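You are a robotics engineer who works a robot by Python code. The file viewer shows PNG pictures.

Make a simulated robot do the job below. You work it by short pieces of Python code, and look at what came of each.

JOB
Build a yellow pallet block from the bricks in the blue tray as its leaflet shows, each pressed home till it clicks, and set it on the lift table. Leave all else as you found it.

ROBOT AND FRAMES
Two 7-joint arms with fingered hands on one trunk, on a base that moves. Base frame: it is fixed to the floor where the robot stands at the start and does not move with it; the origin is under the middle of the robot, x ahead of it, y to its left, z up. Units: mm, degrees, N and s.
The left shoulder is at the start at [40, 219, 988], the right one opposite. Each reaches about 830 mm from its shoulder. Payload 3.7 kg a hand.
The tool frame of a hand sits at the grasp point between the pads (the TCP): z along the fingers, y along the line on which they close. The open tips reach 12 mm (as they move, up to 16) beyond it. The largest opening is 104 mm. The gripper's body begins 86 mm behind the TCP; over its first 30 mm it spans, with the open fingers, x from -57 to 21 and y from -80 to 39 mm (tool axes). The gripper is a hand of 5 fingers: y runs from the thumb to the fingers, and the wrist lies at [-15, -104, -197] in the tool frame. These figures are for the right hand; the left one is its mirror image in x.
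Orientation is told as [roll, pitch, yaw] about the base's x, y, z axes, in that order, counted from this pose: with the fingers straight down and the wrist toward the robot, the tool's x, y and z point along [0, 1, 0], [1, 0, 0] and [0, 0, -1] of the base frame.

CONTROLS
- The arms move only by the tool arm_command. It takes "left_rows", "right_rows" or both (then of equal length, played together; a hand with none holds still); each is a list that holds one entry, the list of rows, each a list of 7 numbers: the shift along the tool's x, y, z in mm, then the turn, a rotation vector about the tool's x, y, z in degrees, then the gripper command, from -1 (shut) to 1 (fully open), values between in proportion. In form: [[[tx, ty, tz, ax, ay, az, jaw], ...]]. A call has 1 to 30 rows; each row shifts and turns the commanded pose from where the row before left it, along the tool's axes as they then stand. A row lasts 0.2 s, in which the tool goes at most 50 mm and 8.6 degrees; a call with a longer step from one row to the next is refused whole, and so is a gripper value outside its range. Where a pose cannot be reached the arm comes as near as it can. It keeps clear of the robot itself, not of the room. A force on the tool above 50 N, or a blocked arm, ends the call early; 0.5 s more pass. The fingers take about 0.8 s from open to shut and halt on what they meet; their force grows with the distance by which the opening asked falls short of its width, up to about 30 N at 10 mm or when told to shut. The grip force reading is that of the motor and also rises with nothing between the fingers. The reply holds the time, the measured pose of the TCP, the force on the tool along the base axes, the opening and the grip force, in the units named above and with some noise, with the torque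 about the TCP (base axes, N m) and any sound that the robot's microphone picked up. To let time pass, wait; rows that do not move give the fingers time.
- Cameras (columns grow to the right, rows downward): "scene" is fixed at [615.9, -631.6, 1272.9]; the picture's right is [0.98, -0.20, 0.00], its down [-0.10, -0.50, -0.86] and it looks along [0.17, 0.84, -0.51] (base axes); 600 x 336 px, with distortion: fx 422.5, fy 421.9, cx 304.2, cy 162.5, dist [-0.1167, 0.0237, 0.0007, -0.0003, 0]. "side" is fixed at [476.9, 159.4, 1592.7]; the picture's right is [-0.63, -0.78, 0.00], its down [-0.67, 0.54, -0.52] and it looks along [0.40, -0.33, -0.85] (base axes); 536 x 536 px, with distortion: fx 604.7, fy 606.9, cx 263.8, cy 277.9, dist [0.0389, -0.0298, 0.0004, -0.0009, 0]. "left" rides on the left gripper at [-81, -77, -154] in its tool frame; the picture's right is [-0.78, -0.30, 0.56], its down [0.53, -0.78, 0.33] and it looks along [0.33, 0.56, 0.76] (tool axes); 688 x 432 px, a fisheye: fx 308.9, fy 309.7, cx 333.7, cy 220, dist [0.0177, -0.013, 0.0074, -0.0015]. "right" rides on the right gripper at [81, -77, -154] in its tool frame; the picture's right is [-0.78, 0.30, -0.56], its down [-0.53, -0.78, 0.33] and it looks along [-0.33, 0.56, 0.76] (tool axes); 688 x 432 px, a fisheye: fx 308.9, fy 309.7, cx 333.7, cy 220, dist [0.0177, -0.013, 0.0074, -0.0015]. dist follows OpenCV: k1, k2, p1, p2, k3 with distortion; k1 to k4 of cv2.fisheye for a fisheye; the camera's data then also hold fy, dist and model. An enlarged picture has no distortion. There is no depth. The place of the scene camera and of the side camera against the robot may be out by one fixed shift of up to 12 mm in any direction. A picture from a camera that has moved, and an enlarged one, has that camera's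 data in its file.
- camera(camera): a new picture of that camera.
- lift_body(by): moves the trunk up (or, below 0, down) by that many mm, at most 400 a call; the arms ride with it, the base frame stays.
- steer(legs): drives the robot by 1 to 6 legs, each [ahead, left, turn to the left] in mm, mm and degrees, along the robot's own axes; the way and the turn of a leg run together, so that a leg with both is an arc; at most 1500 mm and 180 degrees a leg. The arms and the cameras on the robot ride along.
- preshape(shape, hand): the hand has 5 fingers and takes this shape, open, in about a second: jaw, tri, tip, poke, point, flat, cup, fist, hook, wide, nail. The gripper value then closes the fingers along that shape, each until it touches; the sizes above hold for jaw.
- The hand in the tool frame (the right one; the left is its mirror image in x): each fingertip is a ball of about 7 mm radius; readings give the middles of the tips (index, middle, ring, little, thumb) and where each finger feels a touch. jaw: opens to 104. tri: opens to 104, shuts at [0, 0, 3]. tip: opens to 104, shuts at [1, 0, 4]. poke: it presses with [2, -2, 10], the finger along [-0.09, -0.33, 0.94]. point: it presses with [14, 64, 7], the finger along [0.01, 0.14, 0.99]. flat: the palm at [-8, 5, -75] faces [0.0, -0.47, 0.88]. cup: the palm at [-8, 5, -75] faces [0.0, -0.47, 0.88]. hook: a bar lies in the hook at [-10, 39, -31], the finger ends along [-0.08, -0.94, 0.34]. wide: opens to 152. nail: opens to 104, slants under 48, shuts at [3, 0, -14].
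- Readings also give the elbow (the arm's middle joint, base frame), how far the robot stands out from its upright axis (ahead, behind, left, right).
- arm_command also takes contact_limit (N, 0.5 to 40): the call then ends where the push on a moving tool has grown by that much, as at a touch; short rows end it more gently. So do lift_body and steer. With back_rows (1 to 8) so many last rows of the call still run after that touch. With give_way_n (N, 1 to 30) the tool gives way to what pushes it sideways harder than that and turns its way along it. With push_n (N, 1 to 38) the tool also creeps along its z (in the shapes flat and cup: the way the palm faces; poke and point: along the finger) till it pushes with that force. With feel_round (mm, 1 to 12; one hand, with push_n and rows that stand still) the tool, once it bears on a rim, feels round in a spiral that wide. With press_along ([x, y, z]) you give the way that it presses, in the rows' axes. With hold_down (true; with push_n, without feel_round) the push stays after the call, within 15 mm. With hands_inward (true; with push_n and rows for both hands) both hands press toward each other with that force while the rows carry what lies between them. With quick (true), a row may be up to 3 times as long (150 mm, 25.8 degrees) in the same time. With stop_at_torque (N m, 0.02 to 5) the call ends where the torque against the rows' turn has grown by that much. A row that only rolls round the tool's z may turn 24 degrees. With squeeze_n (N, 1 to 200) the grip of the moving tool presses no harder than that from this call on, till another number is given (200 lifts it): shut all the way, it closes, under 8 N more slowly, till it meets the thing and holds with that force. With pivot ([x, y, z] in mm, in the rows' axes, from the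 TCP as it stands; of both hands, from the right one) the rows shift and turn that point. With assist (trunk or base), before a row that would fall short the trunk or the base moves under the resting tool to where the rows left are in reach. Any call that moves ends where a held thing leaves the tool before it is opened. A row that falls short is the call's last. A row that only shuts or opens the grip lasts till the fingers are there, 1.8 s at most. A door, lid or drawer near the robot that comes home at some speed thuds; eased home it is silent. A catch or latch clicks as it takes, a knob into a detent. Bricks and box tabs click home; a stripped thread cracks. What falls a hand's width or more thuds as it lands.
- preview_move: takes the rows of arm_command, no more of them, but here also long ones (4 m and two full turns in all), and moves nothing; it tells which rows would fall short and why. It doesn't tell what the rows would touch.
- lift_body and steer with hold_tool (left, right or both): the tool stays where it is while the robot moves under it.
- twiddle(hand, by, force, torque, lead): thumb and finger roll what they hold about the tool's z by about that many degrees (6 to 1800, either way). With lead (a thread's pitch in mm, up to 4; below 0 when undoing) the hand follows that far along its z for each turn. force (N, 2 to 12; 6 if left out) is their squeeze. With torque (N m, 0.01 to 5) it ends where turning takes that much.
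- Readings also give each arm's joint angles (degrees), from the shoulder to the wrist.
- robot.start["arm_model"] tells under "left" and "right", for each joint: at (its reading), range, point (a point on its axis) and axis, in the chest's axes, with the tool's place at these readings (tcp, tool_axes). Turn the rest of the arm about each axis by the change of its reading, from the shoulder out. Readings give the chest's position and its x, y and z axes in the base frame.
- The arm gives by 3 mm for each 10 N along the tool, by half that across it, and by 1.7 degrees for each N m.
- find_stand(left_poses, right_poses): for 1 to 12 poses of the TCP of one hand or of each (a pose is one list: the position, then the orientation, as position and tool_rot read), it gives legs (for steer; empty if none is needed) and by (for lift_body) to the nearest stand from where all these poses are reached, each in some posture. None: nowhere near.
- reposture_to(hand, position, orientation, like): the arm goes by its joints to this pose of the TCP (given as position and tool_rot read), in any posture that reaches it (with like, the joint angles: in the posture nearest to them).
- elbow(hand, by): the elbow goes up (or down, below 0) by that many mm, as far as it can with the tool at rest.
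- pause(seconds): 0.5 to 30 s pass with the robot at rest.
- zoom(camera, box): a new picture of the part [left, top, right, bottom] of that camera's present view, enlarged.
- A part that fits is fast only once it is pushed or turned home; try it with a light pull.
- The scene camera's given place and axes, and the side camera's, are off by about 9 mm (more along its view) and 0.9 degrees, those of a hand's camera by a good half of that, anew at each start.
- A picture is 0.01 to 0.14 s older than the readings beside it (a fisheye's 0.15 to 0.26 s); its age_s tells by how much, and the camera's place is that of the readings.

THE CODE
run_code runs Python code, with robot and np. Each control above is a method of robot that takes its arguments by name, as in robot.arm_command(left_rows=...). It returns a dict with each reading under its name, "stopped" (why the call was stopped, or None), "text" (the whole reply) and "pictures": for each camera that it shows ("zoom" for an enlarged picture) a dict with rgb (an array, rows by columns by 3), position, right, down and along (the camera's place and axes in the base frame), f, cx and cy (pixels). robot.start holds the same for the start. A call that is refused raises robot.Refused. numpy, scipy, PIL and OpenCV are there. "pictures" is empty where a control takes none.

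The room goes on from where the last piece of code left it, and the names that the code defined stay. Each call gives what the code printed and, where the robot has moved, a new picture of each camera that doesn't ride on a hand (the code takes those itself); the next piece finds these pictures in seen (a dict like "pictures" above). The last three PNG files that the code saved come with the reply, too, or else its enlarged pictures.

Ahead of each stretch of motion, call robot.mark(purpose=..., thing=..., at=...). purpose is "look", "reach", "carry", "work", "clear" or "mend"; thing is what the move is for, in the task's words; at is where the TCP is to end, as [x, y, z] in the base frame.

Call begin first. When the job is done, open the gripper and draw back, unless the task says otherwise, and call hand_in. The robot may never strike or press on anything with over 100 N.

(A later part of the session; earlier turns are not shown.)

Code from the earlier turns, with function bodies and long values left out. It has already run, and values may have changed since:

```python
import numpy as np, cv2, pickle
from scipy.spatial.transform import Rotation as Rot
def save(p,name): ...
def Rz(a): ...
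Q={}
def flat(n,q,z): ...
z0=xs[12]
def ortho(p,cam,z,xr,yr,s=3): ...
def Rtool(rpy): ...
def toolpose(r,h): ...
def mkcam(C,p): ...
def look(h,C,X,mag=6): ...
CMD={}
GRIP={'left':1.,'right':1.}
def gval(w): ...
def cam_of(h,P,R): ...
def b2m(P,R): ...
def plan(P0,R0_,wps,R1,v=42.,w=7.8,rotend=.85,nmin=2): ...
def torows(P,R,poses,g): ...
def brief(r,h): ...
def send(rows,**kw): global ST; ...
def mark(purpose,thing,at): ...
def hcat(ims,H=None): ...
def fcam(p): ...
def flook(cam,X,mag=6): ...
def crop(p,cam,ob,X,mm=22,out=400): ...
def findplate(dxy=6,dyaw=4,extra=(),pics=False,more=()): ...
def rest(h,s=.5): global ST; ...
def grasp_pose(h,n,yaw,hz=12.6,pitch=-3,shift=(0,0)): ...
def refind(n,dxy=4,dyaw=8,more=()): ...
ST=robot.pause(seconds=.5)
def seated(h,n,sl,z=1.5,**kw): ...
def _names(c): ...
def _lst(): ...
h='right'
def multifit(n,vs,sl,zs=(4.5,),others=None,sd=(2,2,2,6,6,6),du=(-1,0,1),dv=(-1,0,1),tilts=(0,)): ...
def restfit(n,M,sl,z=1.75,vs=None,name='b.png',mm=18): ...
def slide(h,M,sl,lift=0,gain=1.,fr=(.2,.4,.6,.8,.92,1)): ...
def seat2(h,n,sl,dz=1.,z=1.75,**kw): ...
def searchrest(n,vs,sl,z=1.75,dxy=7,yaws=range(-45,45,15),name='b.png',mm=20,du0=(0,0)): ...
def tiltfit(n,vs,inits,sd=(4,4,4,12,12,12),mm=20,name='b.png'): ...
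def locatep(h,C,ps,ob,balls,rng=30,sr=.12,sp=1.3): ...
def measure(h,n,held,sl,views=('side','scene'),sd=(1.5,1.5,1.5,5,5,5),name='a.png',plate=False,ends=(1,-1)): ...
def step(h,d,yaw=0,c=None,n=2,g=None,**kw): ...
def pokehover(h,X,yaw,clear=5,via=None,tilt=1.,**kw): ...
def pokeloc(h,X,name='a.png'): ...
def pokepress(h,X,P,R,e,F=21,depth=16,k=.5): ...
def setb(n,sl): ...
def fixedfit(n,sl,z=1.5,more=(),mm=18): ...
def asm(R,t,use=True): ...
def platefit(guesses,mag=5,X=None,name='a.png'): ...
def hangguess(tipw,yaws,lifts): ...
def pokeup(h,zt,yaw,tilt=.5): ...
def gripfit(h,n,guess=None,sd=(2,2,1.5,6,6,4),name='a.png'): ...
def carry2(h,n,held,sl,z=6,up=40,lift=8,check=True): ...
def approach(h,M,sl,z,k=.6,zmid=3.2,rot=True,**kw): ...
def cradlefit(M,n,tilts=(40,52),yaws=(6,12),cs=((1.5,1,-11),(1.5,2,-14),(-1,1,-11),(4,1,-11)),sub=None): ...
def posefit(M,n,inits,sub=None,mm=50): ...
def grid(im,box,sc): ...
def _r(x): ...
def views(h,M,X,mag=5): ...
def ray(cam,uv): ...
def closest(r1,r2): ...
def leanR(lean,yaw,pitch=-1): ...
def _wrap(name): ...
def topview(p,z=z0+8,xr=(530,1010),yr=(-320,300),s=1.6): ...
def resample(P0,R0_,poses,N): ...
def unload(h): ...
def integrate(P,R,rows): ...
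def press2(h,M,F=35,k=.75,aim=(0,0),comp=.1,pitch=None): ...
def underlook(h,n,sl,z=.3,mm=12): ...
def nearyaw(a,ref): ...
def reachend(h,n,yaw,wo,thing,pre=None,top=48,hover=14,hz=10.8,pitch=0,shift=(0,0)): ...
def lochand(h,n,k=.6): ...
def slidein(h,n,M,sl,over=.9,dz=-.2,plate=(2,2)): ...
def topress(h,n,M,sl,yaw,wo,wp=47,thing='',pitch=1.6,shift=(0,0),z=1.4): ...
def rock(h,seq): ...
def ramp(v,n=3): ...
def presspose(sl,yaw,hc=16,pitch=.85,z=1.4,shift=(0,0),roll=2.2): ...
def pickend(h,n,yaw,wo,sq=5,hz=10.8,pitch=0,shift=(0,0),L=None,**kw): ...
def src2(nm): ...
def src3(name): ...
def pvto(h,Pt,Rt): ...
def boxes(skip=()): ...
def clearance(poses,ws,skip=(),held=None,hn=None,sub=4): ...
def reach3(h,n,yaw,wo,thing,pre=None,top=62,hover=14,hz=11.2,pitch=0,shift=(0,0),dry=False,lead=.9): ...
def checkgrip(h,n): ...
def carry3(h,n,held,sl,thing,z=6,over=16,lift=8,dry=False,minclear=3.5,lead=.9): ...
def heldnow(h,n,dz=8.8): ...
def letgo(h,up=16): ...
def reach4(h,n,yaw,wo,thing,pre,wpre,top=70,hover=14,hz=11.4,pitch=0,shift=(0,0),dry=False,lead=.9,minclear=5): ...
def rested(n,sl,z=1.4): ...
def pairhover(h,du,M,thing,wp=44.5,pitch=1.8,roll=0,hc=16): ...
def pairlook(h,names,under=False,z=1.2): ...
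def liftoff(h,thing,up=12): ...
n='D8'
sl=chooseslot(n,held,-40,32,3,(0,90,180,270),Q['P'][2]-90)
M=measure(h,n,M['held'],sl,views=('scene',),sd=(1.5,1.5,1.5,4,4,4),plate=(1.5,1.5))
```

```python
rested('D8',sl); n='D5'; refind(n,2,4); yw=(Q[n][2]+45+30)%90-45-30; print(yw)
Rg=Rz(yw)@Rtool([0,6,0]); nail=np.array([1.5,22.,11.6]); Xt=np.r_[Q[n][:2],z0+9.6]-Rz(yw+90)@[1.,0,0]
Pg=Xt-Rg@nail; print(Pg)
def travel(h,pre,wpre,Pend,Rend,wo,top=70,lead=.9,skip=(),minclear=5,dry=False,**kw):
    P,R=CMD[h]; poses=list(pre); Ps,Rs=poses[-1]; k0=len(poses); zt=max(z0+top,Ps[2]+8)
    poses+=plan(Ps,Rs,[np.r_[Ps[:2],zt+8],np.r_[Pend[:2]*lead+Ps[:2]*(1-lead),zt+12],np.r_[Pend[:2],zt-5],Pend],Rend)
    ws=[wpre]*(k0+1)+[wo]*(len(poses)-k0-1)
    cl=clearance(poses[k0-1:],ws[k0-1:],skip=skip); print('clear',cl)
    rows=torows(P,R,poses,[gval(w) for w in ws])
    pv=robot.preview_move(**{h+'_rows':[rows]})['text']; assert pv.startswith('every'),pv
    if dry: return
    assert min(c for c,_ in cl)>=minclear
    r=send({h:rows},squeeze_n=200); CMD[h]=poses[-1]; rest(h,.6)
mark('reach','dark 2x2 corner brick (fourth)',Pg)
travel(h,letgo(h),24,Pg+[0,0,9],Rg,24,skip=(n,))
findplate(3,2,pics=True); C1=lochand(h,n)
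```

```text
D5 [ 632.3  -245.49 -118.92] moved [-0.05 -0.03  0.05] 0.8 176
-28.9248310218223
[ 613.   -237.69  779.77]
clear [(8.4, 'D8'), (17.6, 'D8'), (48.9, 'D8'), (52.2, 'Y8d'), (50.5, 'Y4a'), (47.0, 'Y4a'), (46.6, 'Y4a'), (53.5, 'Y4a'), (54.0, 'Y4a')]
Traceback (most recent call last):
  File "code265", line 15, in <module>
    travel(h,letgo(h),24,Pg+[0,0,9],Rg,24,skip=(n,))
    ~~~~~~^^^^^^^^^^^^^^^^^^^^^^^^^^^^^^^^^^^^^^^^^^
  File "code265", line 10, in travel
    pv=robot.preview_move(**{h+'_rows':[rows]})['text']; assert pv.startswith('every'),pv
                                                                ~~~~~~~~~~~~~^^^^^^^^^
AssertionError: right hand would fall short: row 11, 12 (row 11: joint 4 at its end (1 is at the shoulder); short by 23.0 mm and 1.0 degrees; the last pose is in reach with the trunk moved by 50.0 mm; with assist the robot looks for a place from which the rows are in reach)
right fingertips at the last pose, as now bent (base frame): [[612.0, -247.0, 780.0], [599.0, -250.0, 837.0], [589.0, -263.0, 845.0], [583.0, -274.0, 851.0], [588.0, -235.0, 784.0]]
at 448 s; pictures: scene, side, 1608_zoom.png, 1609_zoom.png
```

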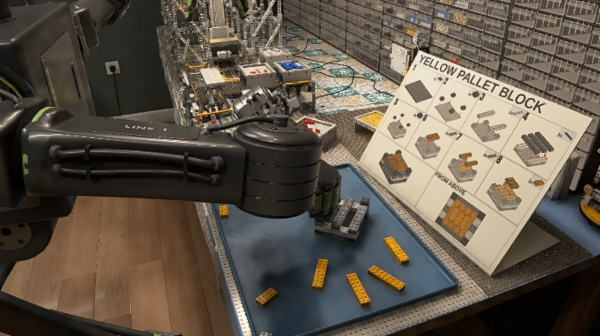

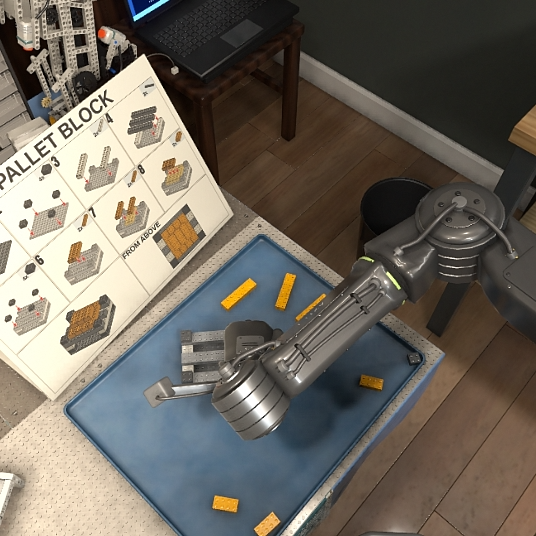

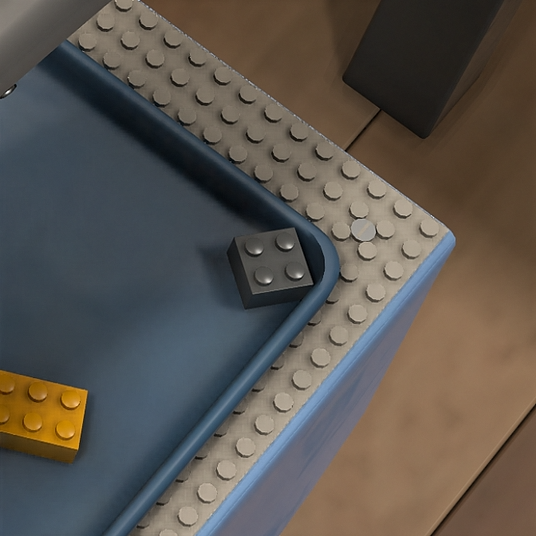

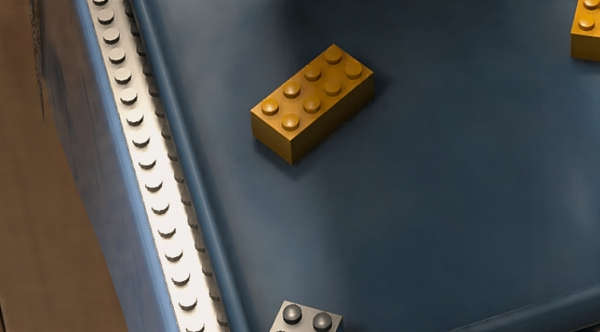

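```python
def pvpath(h,lst):
    P,R=CMD[h]; poses=[(P+[0,0,40],R)]
    for Pt,Rt in lst: poses+=plan(*poses[-1],[Pt],Rt,v=45,w=8)
    t=robot.preview_move(**{h+'_rows':[torows(P,R,poses[:30],0.)]})['text']; return t.split('\n')[0][:210]
X=np.r_[Q[n][:2],z0+9.6]
for y_,p_,nl in [(-29,12,[1.5,22,11.6]),(-29,18,[1.5,22,11.6]),(-29,-5,[1.5,-22,11.6]),(-29,0,[1.5,-22,11.6]),(0,8,[1.5,22,11.6]),(16,8,[1.5,22,11.6]),(61,-5,[1.5,-22,11.6]),(61,6,[1.5,22,11.6])]:
    Rg=Rz(y_)@Rtool([0,p_,0]); Pg=X-Rg@nl; print(y_,p_,nl[1],pvpath(h,[(Pg+[0,0,40],Rg),(Pg,Rg)]))
for d in (26,40,50):
    for a in (61,40):
        Pg=np.r_[Q[n][:2],z0+11.4]+Rz(a)@[d,0,0]; Rg=Rtool([0,0,-29]); print(d,a,Pg,pvpath(h,[(Pg+[0,0,40],Rg),(Pg,Rg)]))
print(robot.start['arm_model']['right'])
```

```text
-29 12 22 right hand would fall short: row 9 (row 9: joint 4 at its end (1 is at the shoulder); short by 12.0 mm and 0.0 degrees; another posture of the arm reaches the last pose; with assist the robot looks for a place 
-29 18 22 every row is in reach
-29 -5 -22 right hand would fall short: row 8, 9 (row 8: joint 4 at its end (1 is at the shoulder); short by 14.0 mm and 0.0 degrees; another posture of the arm reaches the last pose; with assist the robot looks for a pla
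-29 0 -22 right hand would fall short: row 9 (row 9: joint 4 at its end (1 is at the shoulder); short by 5.0 mm and 0.0 degrees; another posture of the arm reaches the last pose; with assist the robot looks for a place f
0 8 22 right hand would fall short: row 7, 8, 9 (row 7: joint 4 at its end (1 is at the shoulder); short by 17.0 mm and 3.0 degrees; the last pose is in reach with the trunk moved by 50.0 mm; with assist the robot loo
16 8 22 right hand would fall short: row 8, 9, 10 (row 8: joint 4 at its end (1 is at the shoulder); short by 11.0 mm and 2.0 degrees; another posture of the arm reaches the last pose; with assist the robot looks for a
61 -5 -22 every row is in reach
61 6 22 every row is in reach
26 61 [ 644.9  -222.75  767.73] every row is in reach
26 40 [ 652.22 -228.78  767.73] every row is in reach
40 61 [ 651.69 -210.51  767.73] every row is in reach
40 40 [ 662.94 -219.78  767.73] every row is in reach
50 61 [ 656.54 -201.76  767.73] every row is in reach
50 40 [ 670.6  -213.36  767.73] every row is in reach
{'at': [65.58, 31.19, -31.7, 111.05, 44.87, -115.24, 42.03], 'range': [[-66.0, 170.0], [-23.0, 147.0], [-147.0, 147.0], [2.0, 144.0], [-164.0, 164.0], [-115.0, 115.0], [-172.0, 172.0]], 'point': [[38.5, -150.7, 0.6], [38.5, -219.3, 0.6], [112.6, -268.5, -32.9], [297.7, -374.5, -97.9], [342.6, -324.2, -29.9], [398.1, -203.7, 118.5], [431.3, -203.7, 74.7]], 'axis': [[0.0, -1.0, -0.0001], [-0.412, 0.0001, -0.9112], [0.7794, -0.5179, -0.3525], [-0.185, -0.7279, 0.6603], [0.2786, 0.6055, 0.7455], [0.5338, -0.7429, 0.4039], [0.6034, 0.0, -0.7974]], 'slides': [False, False, False, False, False, False, False], 'tcp': [502.9, -188.7, -78.5], 'tool_axes': [[0.0002, 1.0, 0.0001], [1.0, -0.0002, 0.002], [0.002, 0.0001, -1.0]]}
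at 448 s; pictures: scene, side
```

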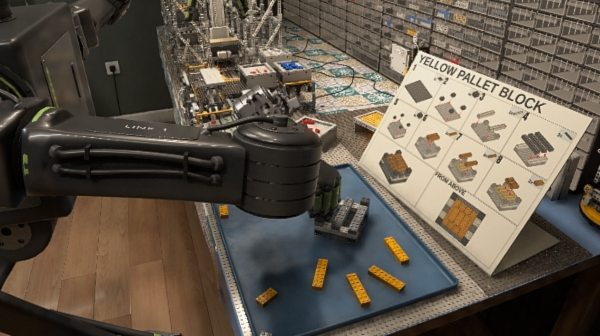

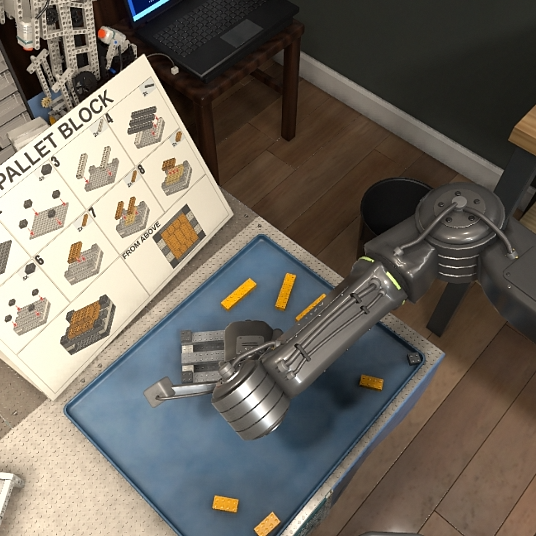

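```python
yw=61.1; Rg=Rz(yw)@Rtool([0,-6,0]); nail=np.array([1.,-22.3,11.2]); Xt=np.r_[Q[n][:2],z0+9.6]-Rz(yw)@[.5,0,0]
Pg=Xt-Rg@nail; print(Pg)
mark('reach','dark 2x2 corner brick (fourth)',Pg)
travel(h,letgo(h),24,Pg+[0,0,9],Rg,24,skip=(n,))
findplate(3,2,pics=True); C1=lochand(h,n)
```

```text
[ 643.09 -228.02  779.4 ]
clear [(7.8, 'D8'), (11.4, 'D8'), (22.7, 'D8'), (35.8, 'D8'), (50.8, 'D8'), (52.4, 'Y8d'), (53.1, 'Y8d'), (51.5, 'Y4a'), (47.6, 'Y4a'), (47.2, 'Y4a'), (47.1, 'Y4a'), (45.5, 'Y4a'), (37.9, 'Y4a'), (30.7, 'Y4a'), (28.1, 'Y4a')]
right t 453.5 stop None pos [ 643.44 -228.38  787.02] rot [0.1, -6.2, 61.0] F [-0.4, -0.4, -0.7] w 26.7 gf 0.0 tips [0.0, 19.6, 3.3] [0.0, -19.8, 2.8] elb [406.0, -543.0, 1092.5]
    ["right joints allow a turn about the tool's z of: [0.0, -210.0]"]
plate [811.39  -9.88  56.67] moved [-0.03 -0.03  0.02] inl 0.85 5834
tool [ 644.07 -228.35  786.86] [ 0.05 -6.15 61.18] err [ 0.98 -0.32 -1.54] inl 0.98 ['P', 'Y4a'] [-2 -4] reading-vision [-0.42 -0.13  0.16]
tips in brick [array([-40.54,   1.97,  29.35]), array([-1.31,  2.04, 25.63])]
at 454 s; pictures: scene, side, b.png, a.png
```

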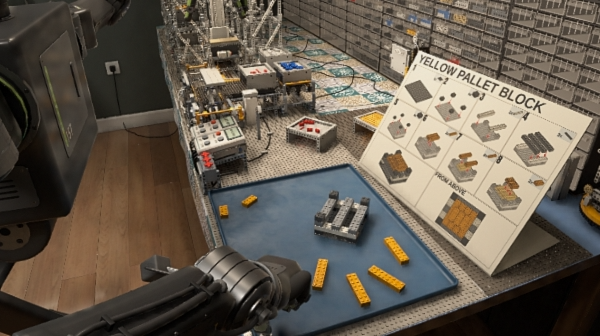

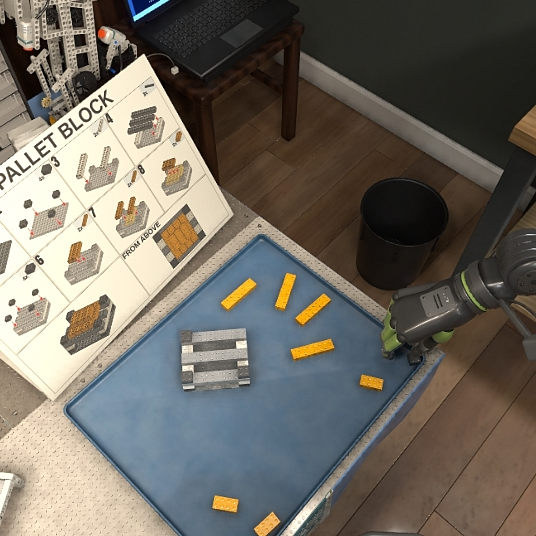

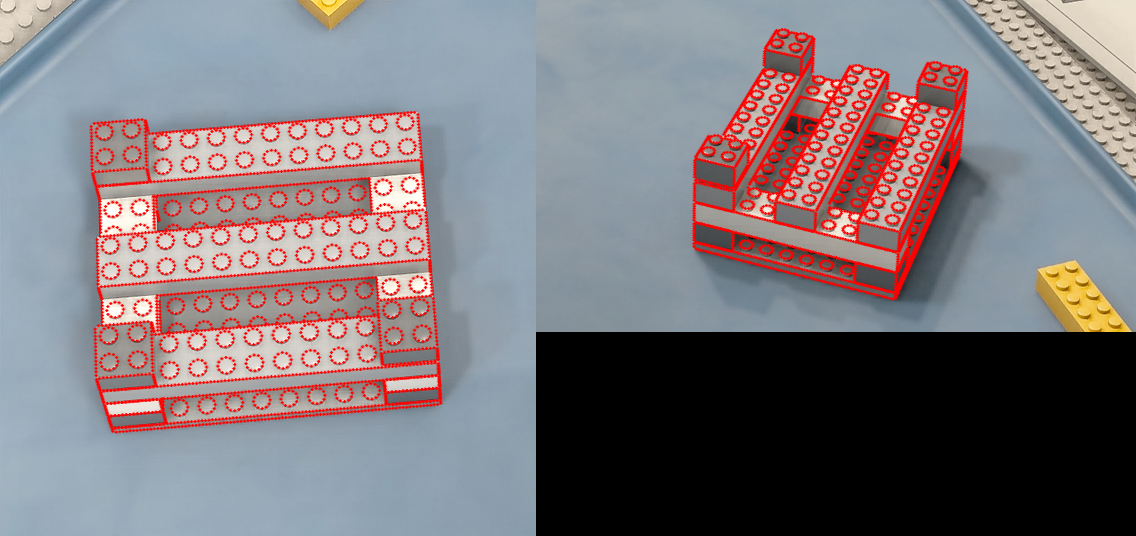

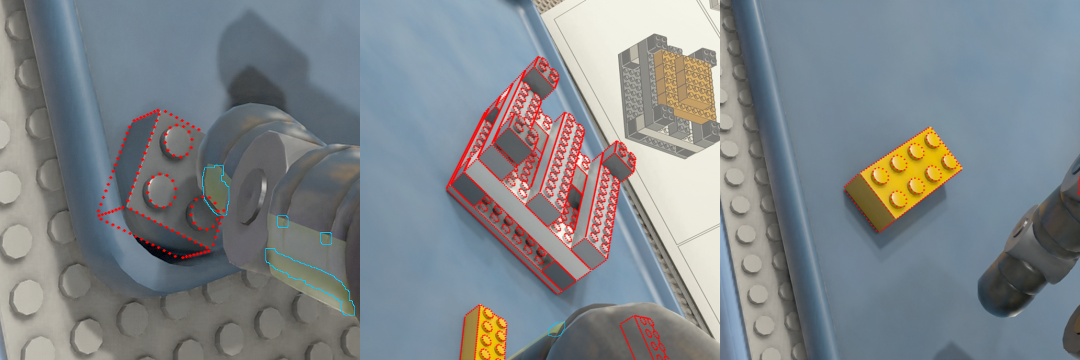

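```python
P,R=CMD[h]; P1=Pg-[0,0,1.2]; dirv=Rz(61.1)@np.array([1.,0,0]); mark('work','dark 2x2 corner brick (fourth)',P1+27*dirv)
poses=[(np.r_[P1[:2],P1[2]+5],R),(P1+[0,0,1.5],R),(P1,R)]+[(P1+dirv*s,R) for s in (2,6,11,16,21,25,27)]
r=send({h:torows(P,R,poses,GRIP[h])}); CMD[h]=poses[-1]
Q[n]=Q[n]+np.r_[dirv[:2]*26,0]
Pr,Rr=b2m(*toolpose(ST,h)); C=cam_of(h,Pr,Rr); X=np.r_[Q[n][:2],z0+8]
ps=[look(h,C,X),flook('side',X),flook('scene',X)]; ob=[flat(n,Q[n],z0)]
save(hcat([crop(ps[0],mkcam(C,ps[0]),ob,X,32,420)]+[crop(p,fcam(p),ob,X,40,420) for p in ps[1:]]),'a.png')
```

```text
right t 456.5 stop None pos [ 656.13 -203.97  778.62] rot [0.1, -6.1, 61.0] F [0.1, 0.6, 1.0] w 25.1 gf 0.0 tips [0.0, 19.6, 3.3] [-0.2, -18.0, 3.1] elb [438.1, -534.8, 1086.5]
    ["right joints allow a turn about the tool's z of: [0.0, 0.0]"]
at 457 s; pictures: scene, side, a.png
```

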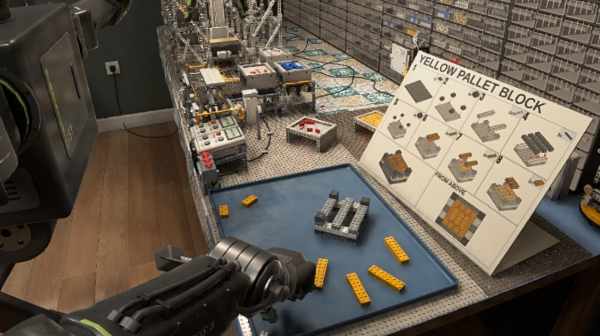

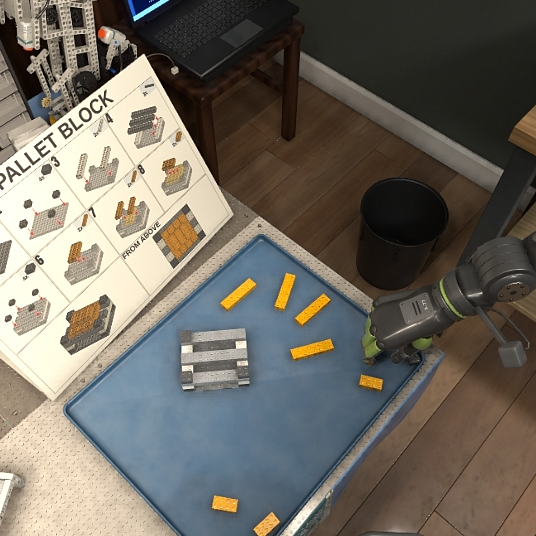

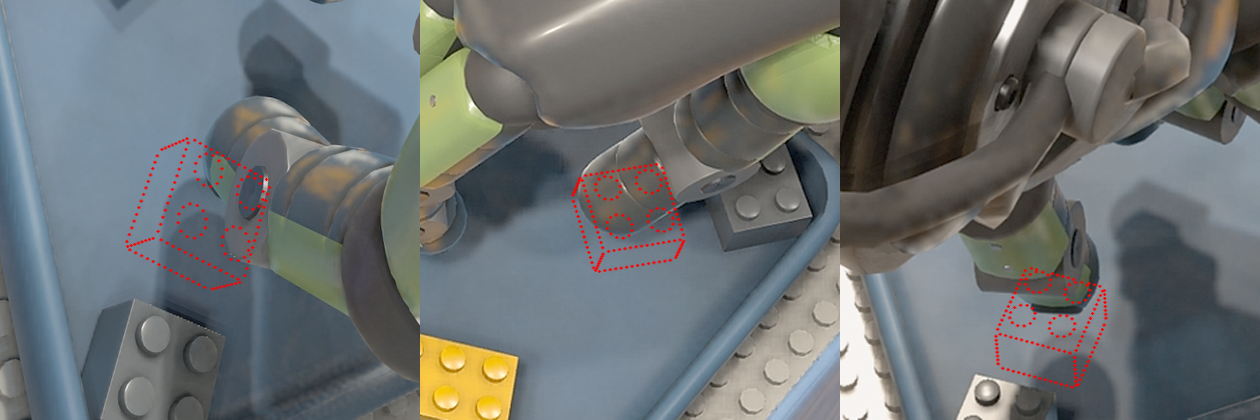

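```python
Q[n]=np.array([633.5,-243.5,-119.]); vs=refind(n,5,15)
save(hcat([crop(p,c,[flat(n,Q[n],z0)],np.r_[Q[n][:2],z0+5],30,500) for p,c in vs]),'b.png')
C1=lochand(h,n); print(ST['right_joint angles'])
```

```text
D5 [ 632.79 -244.72 -116.48] moved [-0.71 -1.22  2.52] 0.76 152
tool [ 656.01 -204.72  777.36] [ 0.11 -6.01 61.24] err [-0.12 -0.33 -0.84] inl 0.98 ['P', 'Y4a'] [ 3 -2] reading-vision [0.12 0.75 1.26]
tips in brick [array([-65.98,   3.73,  19.8 ]), array([-28.59,   2.45,  16.06])]
[91.7, 77.9, -122.1, 126.5, 78.9, -23.1, -10.3]
at 457 s; pictures: b.png, a.png
```

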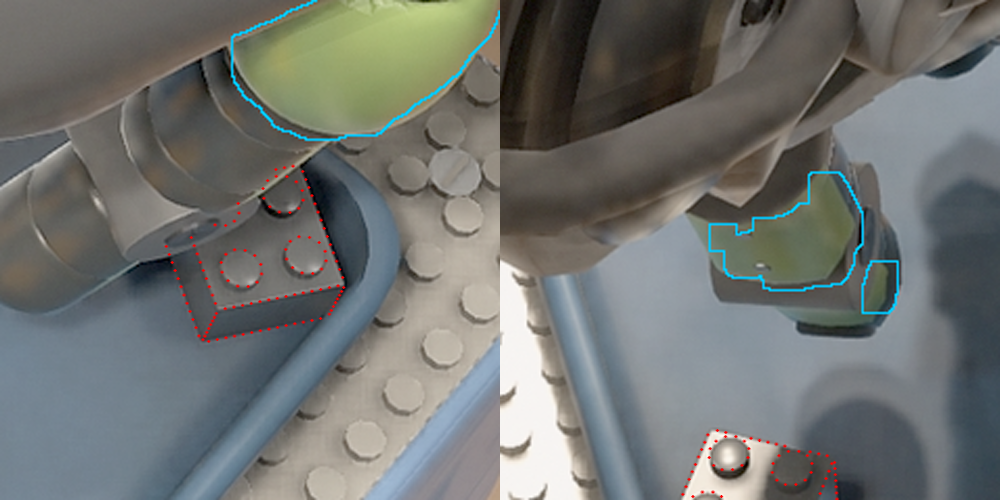

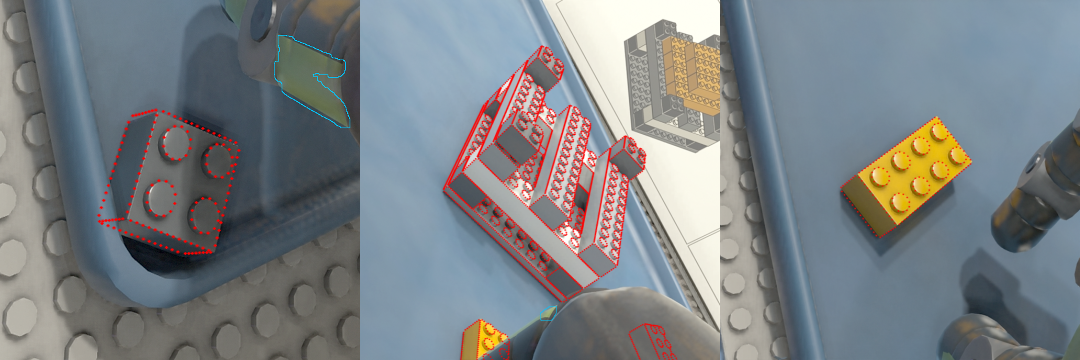

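```python
P,R=CMD[h]; tipT=np.array([-.1,-18.8,3.0]); dirv=Rz(62.5)@np.array([1.,0,0])
P1=np.r_[Q[n][:2],z0+13.6]-8.5*dirv-R@tipT; mark('mend','dark 2x2 corner brick (fourth)',P1)
poses=plan(P,R,[P+[0,0,14],np.r_[P1[:2],P[2]+16],np.r_[P1[:2],P[2]+8],P1+[0,0,4]],R,v=14)+[(P1+[0,0,1.5],R),(P1,R)]
print([np.round((p+R@tipT-np.r_[Q[n][:2],z0])@Rz(62.5),1).tolist() for p,_ in poses])
rows=torows(P,R,poses,GRIP[h]); pv=robot.preview_move(right_rows=[rows])['text']; assert pv.startswith('every'),pv
r=send({h:rows}); CMD[h]=poses[-1]; rest(h); brief(ST,h)
cmd=CMD[h]; CMD[h]=b2m(*toolpose(ST,h)); C1=lochand(h,n); CMD[h]=cmd
```

```text
[[26.4, -1.7, 20.8], [17.4, -1.3, 26.4], [5.7, -0.7, 28.1], [-4.7, -0.2, 25.8], [-8.4, -0.0, 20.4], [-8.5, 0.0, 17.6], [-8.5, 0.0, 15.1], [-8.5, 0.0, 13.6]]
right t 458.6 stop None pos [ 635.26 -235.79  776.12] rot [0.0, -6.2, 61.0] F [0.9, 0.0, 6.6] w 25.8 gf 0.1 tips [0.0, 19.6, 3.3] [-1.3, -18.3, 1.2] elb [393.5, -545.9, 1087.4]
    ['right_touch: [-, -, -, -, [-1.2, -18.9, 8.1]]', "right joints allow a turn about the tool's z of: [0.0, -210.0]"]
right t 459.1 stop None pos [ 635.56 -235.69  776.22] rot [-0.1, -6.0, 61.2] F [1.1, 0.2, 6.1] w 25.8 gf 0.0 tips [0.0, 19.6, 3.3] [-0.5, -17.9, 3.1] elb [393.5, -545.9, 1087.4]
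    ['left_mean force: [0.33, -0.44, -0.15]', 'right_mean force: [0.85, 0.21, 6.13]', 'right_touch: [-, -, -, -, [-1.0, -19.7, 8.2]]']
tool [ 636.37 -235.81  777.29] [-0.05 -6.11 61.2 ] err [ 0.82 -0.11  1.06] inl 0.99 ['P'] [-12   2] reading-vision [-0.82  0.11 -1.06]
tips in brick [array([-29.4 ,   0.04,  19.76]), array([ 7.9 , -0.97, 15.97])]
at 459 s; pictures: scene, side, a.png
```

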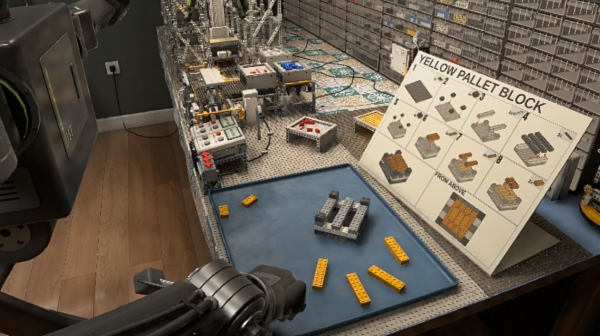

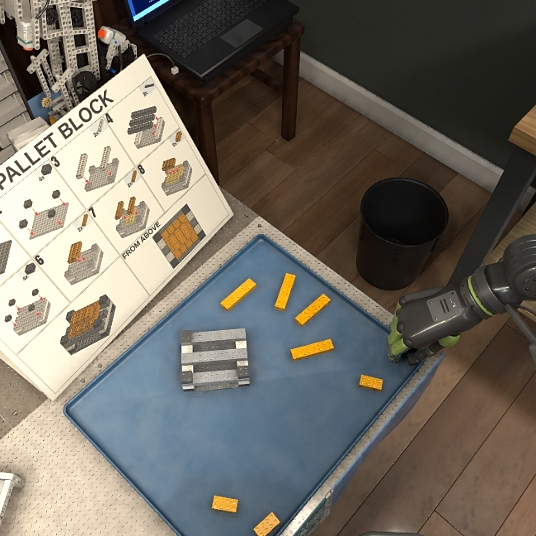

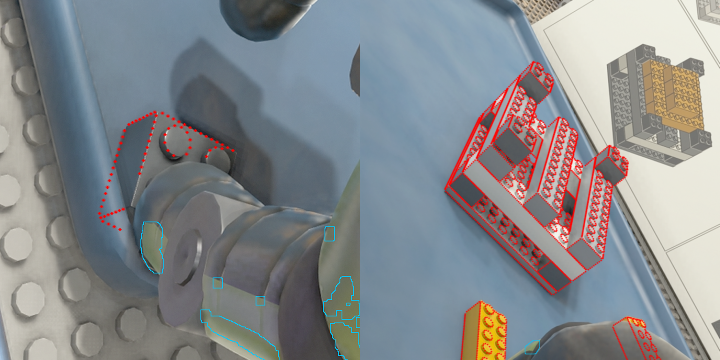

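```python
P,R=CMD[h]; mark('work','dark 2x2 corner brick (fourth)',P+27*dirv)
poses=[(P+dirv*s+[0,0,z],R) for s,z in ((1,.6),(4,1.2),(8,1.4),(12,1.4))]
r=send({h:torows(P,R,poses,GRIP[h])}); CMD[h]=poses[-1]
def showloose(n,q,mm=32):
    Pr,Rr=b2m(*toolpose(ST,h)); C=cam_of(h,Pr,Rr); X=np.r_[q[:2],z0+8]
    ps=[look(h,C,X),flook('side',X),flook('scene',X)]; ob=[flat(n,q,z0)]
    save(hcat([crop(ps[0],mkcam(C,ps[0]),ob,X,mm,420)]+[crop(p,fcam(p),ob,X,mm*1.25,420) for p in ps[1:]]),'a.png')
showloose(n,Q[n]+np.r_[dirv[:2]*11,0])
```

```text
right t 460.4 stop None pos [ 641.65 -226.08  780.72] rot [0.0, -5.8, 61.1] F [-0.9, -3.9, 9.6] w 27.0 gf 0.1 tips [0.0, 19.6, 3.3] [0.1, -26.9, 4.0] elb [407.8, -543.2, 1081.8]
    ['right_touch: [-, -, -, -, [0.9, -25.7, 9.3]]', "right joints allow a turn about the tool's z of: [0.0, 0.0]"]
at 460 s; pictures: scene, side, a.png
```

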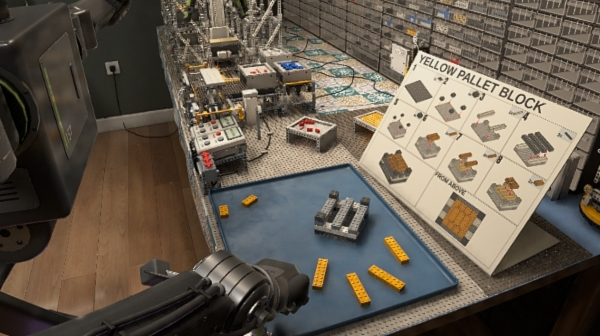

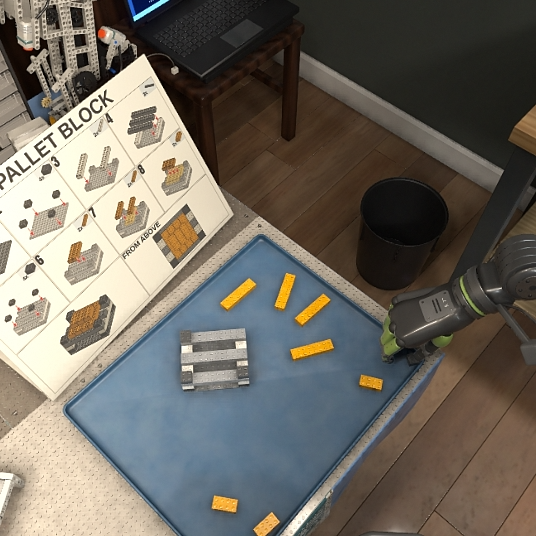

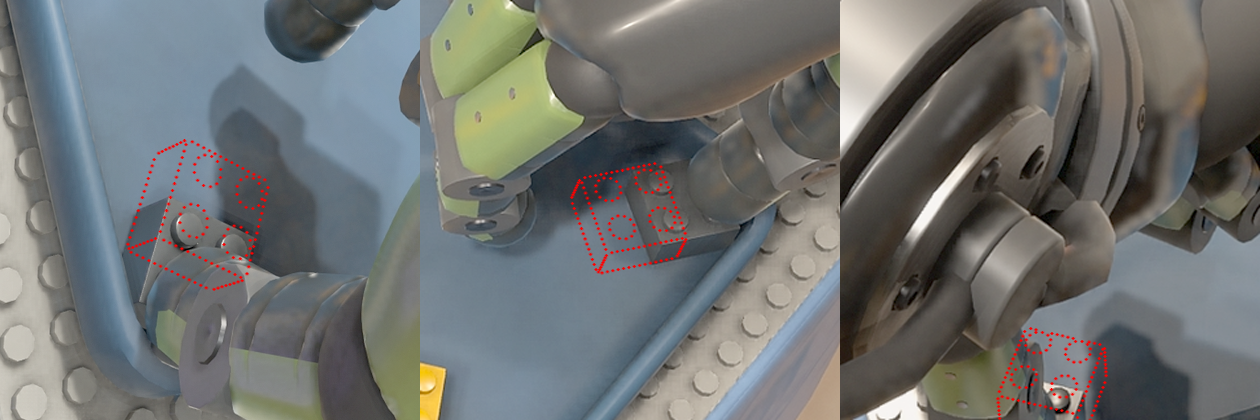

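```python
P,R=CMD[h]
poses=[(P+[0,0,z],R) for z in (.7,1.4,2.1,2.8,3.5)]
r=send({h:torows(P,R,poses,GRIP[h])}); CMD[h]=poses[-1]; rest(h); brief(ST,h)
showloose(n,Q[n]+np.r_[dirv[:2]*11,0])
```

```text
right t 461.8 stop None pos [ 641.45 -225.48  780.12] rot [0.1, -6.0, 61.2] F [-0.6, -1.2, -0.2] w 24.5 gf 0.0 tips [0.0, 19.6, 3.3] [-0.1, -18.7, 3.2] elb [405.2, -545.4, 1084.1]
    ["right joints allow a turn about the tool's z of: [0.0, 0.0]"]
right t 462.3 stop None pos [ 641.35 -225.58  780.12] rot [0.1, -6.1, 61.2] F [-0.2, 0.2, -0.4] w 24.8 gf 0.1 tips [0.0, 19.6, 3.3] [-0.4, -19.7, 3.8] elb [405.1, -544.6, 1087.8]
    ['left_mean force: [-0.07, -0.07, -0.11]', 'right_mean force: [0.16, 0.2, -0.23]']
at 462 s; pictures: scene, side, a.png
```

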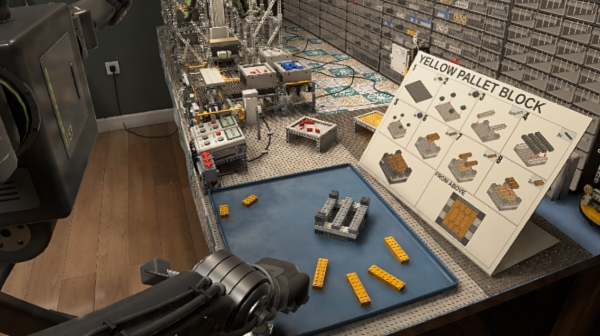

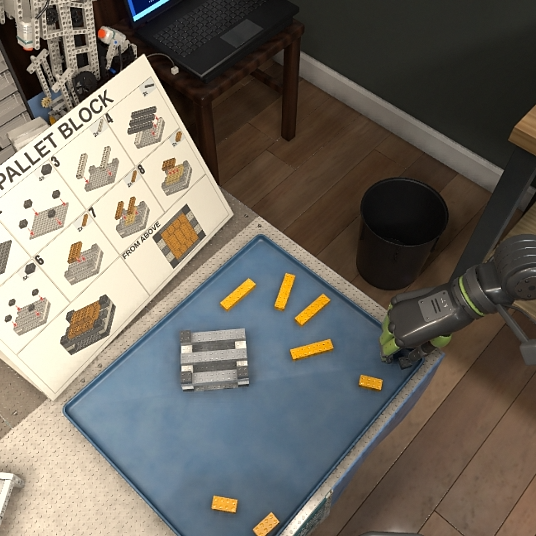

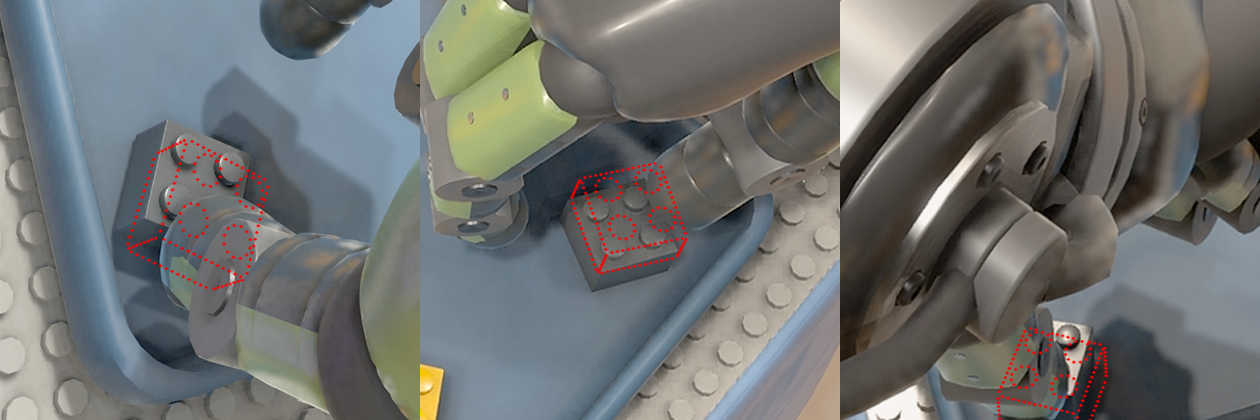

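```python
findplate(5,2)
for m in ['Y4a','Y8a','Y8b','Y8c','Y8d','Y4b','Y4c']: refind(m,5,3)
Q[n]=np.array([636.,-231.,-116.]); vs=refind(n,6,15)
cmd=CMD[h]; CMD[h]=b2m(*toolpose(ST,h)); C1=lochand(h,n); Pv=CMD[h]; CMD[h]=cmd; print(cmd[0])
p=look(h,C1,np.r_[Q[n][:2]-[4,8],z0+8],5); cam=mkcam(C1,p)
xr=(Q[n][0]-45,Q[n][0]+45); yr=(Q[n][1]-45,Q[n][1]+45); ims=[]
for pp,cc in ((p,cam),(vs[0][0],fcam(vs[0][0]))):
    im=np.ascontiguousarray(ortho(pp,cc,z0+9,xr,yr,7))
    for d in (0,-16.5,-19,21.5):
        c=Q[n][:2]+(Rz(Q[n][2]+180)@[d,0,0])[:2]; cv2.circle(im,(int((yr[1]-c[1])*7),int((xr[1]-c[0])*7)),49 if d else 3,(255,0,0),1)
    ims.append(im)
save(hcat(ims),'b.png')
```

```text
plate [811.93  -8.73  56.63] moved [ 0.54  1.15 -0.04] inl 0.86 5871
Y4a [ 644.84 -167.98 -142.94] moved [ 0.91  1.63 -0.08] 0.85 271
Y8a [ 883.75 -106.47   96.96] moved [ 1.38  1.75 -0.06] 0.87 820
Y8b [ 841.37 -168.17  123.92] moved [0.83 1.64 0.03] 0.88 801
Y8c [ 788.83 -180.84   94.9 ] moved [0.79 1.55 0.01] 0.92 799
Y8d [ 738.04 -135.18   67.67] moved [0.81 1.61 0.03] 0.88 813
Y4b [ 642.18   98.69 -137.74] moved [0.59 1.24 0.04] 0.89 446
Y4c [587.81  72.43  92.31] moved [ 0.83  1.6  -0.01] 0.85 401
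D5 [ 636.59 -230.93 -112.06] moved [0.59 0.07 3.94] 0.92 166
tool [ 642.13 -225.2   780.63] [ 0.11 -6.07 61.14] err [0.79 0.38 0.51] inl 0.98 ['P', 'Y4b'] [-8  5] reading-vision [-0.79 -0.38 -0.51]
tips in brick [array([-27.09,   5.33,  23.09]), array([11.71,  1.1 , 18.43])]
[ 643.2  -225.47  779.78]
at 462 s; pictures: a.png, b.png
```

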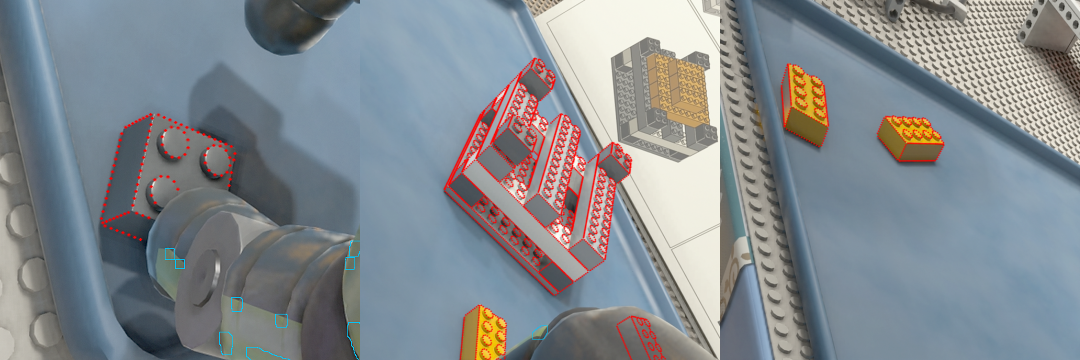

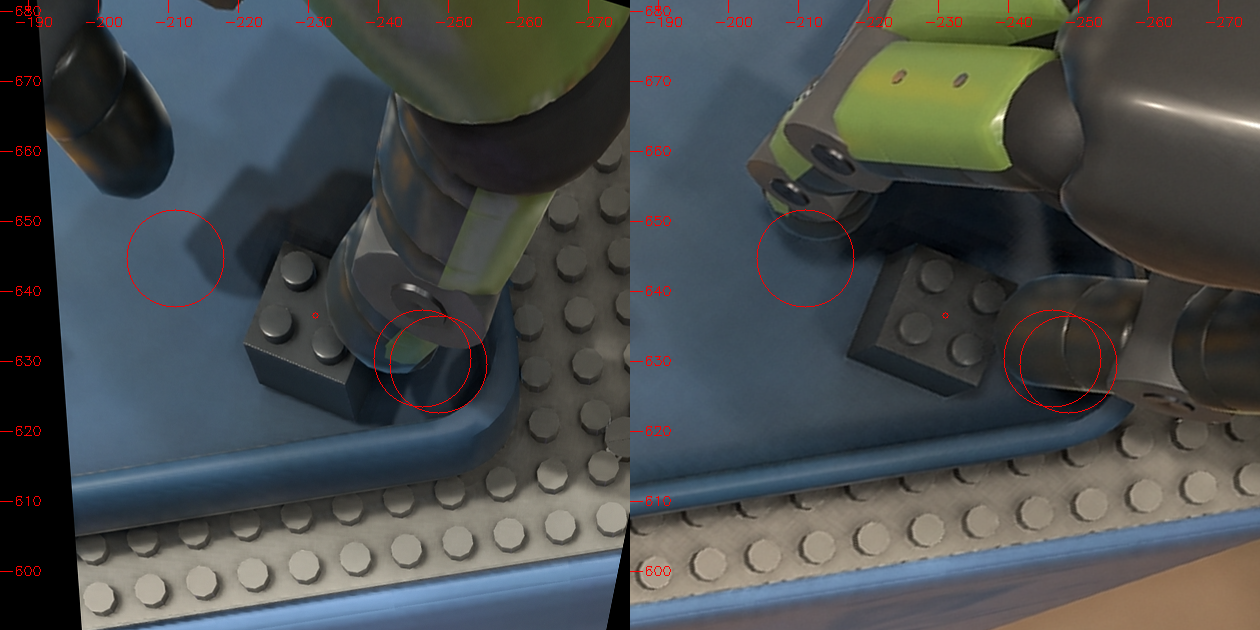

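```python
CMD[h]=(cmd[0]+.6*(Pv[0]-cmd[0]),cmd[1]); P,R=CMD[h]
Pg,Rg=grasp_pose(h,n,66.5,hz=11.4,pitch=0,shift=(2.0,0)); mark('reach','dark 2x2 corner brick (fourth)',Pg)
Rm=Rot.from_rotvec(Rot.from_matrix(Rg@R.T).as_rotvec()*.5).as_matrix()@R
poses=[((P+Pg)/2*[1,1,0]+[0,0,P[2]+1],Rm),(Pg+[0,0,11.5],Rg),(Pg+[0,0,8.5],Rg),(Pg+[0,0,4.5],Rg),(Pg+[0,0,1.5],Rg),(Pg,Rg)]
rows=torows(P,R,poses,GRIP[h]); pv=robot.preview_move(right_rows=[rows])['text']; assert pv.startswith('every'),pv
r=send({h:rows},contact_limit=6); CMD[h]=poses[-1] if not r['stopped'] else b2m(*toolpose(r,h)); rest(h); brief(ST,h)
showloose(n,Q[n])
```

```text
right t 463.9 stop None pos [ 638.56 -229.79  768.22] rot [-0.2, 0.0, 66.4] F [-0.1, 0.3, 3.4] w 24.9 gf 0.0 tips [0.0, 19.6, 3.3] [0.8, -19.2, 2.7] elb [427.5, -538.1, 1084.9]
    ['right_touch: [-, -, -, -, [3.8, -23.1, 11.7]]', "right joints allow a turn about the tool's z of: [0.0, -200.0]"]
right t 464.4 stop None pos [ 638.56 -229.89  768.12] rot [-0.1, 0.0, 66.4] F [0.5, 0.8, 2.8] w 24.9 gf 0.0 tips [0.0, 19.6, 3.3] [0.8, -19.2, 2.7] elb [427.5, -538.1, 1084.9]
    ['left_mean force: [-0.24, 0.41, -0.58]', 'right_mean force: [0.33, 0.37, 3.35]', 'right_touch: [-, -, -, -, [3.9, -22.9, 10.7]]']
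at 464 s; pictures: scene, side, a.png
```

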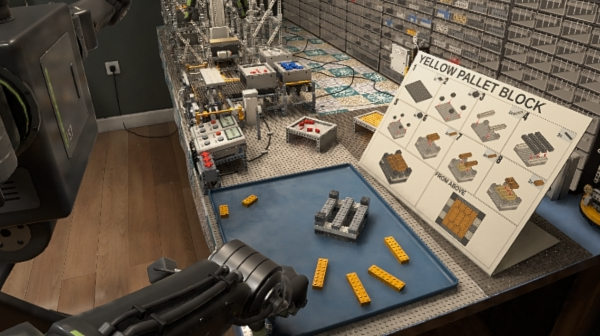

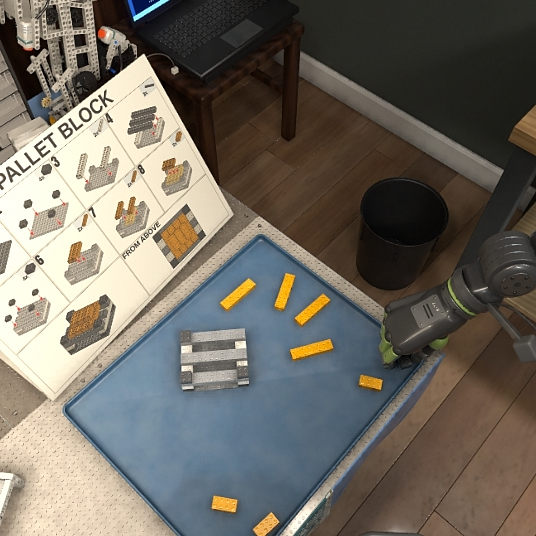

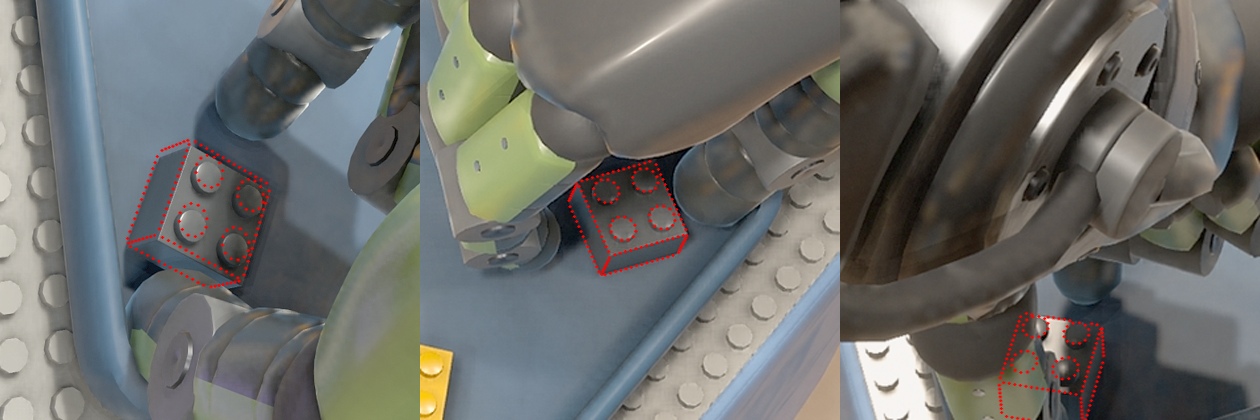

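```python
P,R=CMD[h]; poses=[(P+[0,0,.6]-.8*dirv,R)]*2
r=send({h:torows(P,R,poses,gval(8))},squeeze_n=2.5); CMD[h]=poses[-1]; rest(h); brief(ST,h); checkgrip(h,n)
```

```text
right t 465.3 stop None pos [ 636.46 -230.79  769.62] rot [-0.1, 0.2, 66.5] F [-2.3, -2.8, 4.5] w 13.1 gf 2.4 tips [0.6, 12.8, 3.7] [-0.5, -16.6, 4.5] elb [423.2, -541.0, 1087.5]
    ['right_touch: [[1.3, 5.2, 3.7], -, -, -, [3.1, -19.2, 12.3]]', "right joints allow a turn about the tool's z of: [0.0, -200.0]"]
right t 465.8 stop None pos [ 636.26 -230.89  769.52] rot [-0.1, 0.2, 66.5] F [-0.4, -2.3, 4.0] w 13.0 gf 2.3 tips [0.8, 11.4, 3.4] [-0.1, -15.8, 4.5] elb [423.2, -541.0, 1087.5]
    ['left_mean force: [-0.24, -0.28, -0.08]', 'right_mean force: [-1.49, -3.11, 4.49]', 'right_touch: [[0.9, 5.7, 4.5], -, -, -, [3.3, -17.0, 10.1]]']
at 466 s; pictures: scene, side, a.png
```

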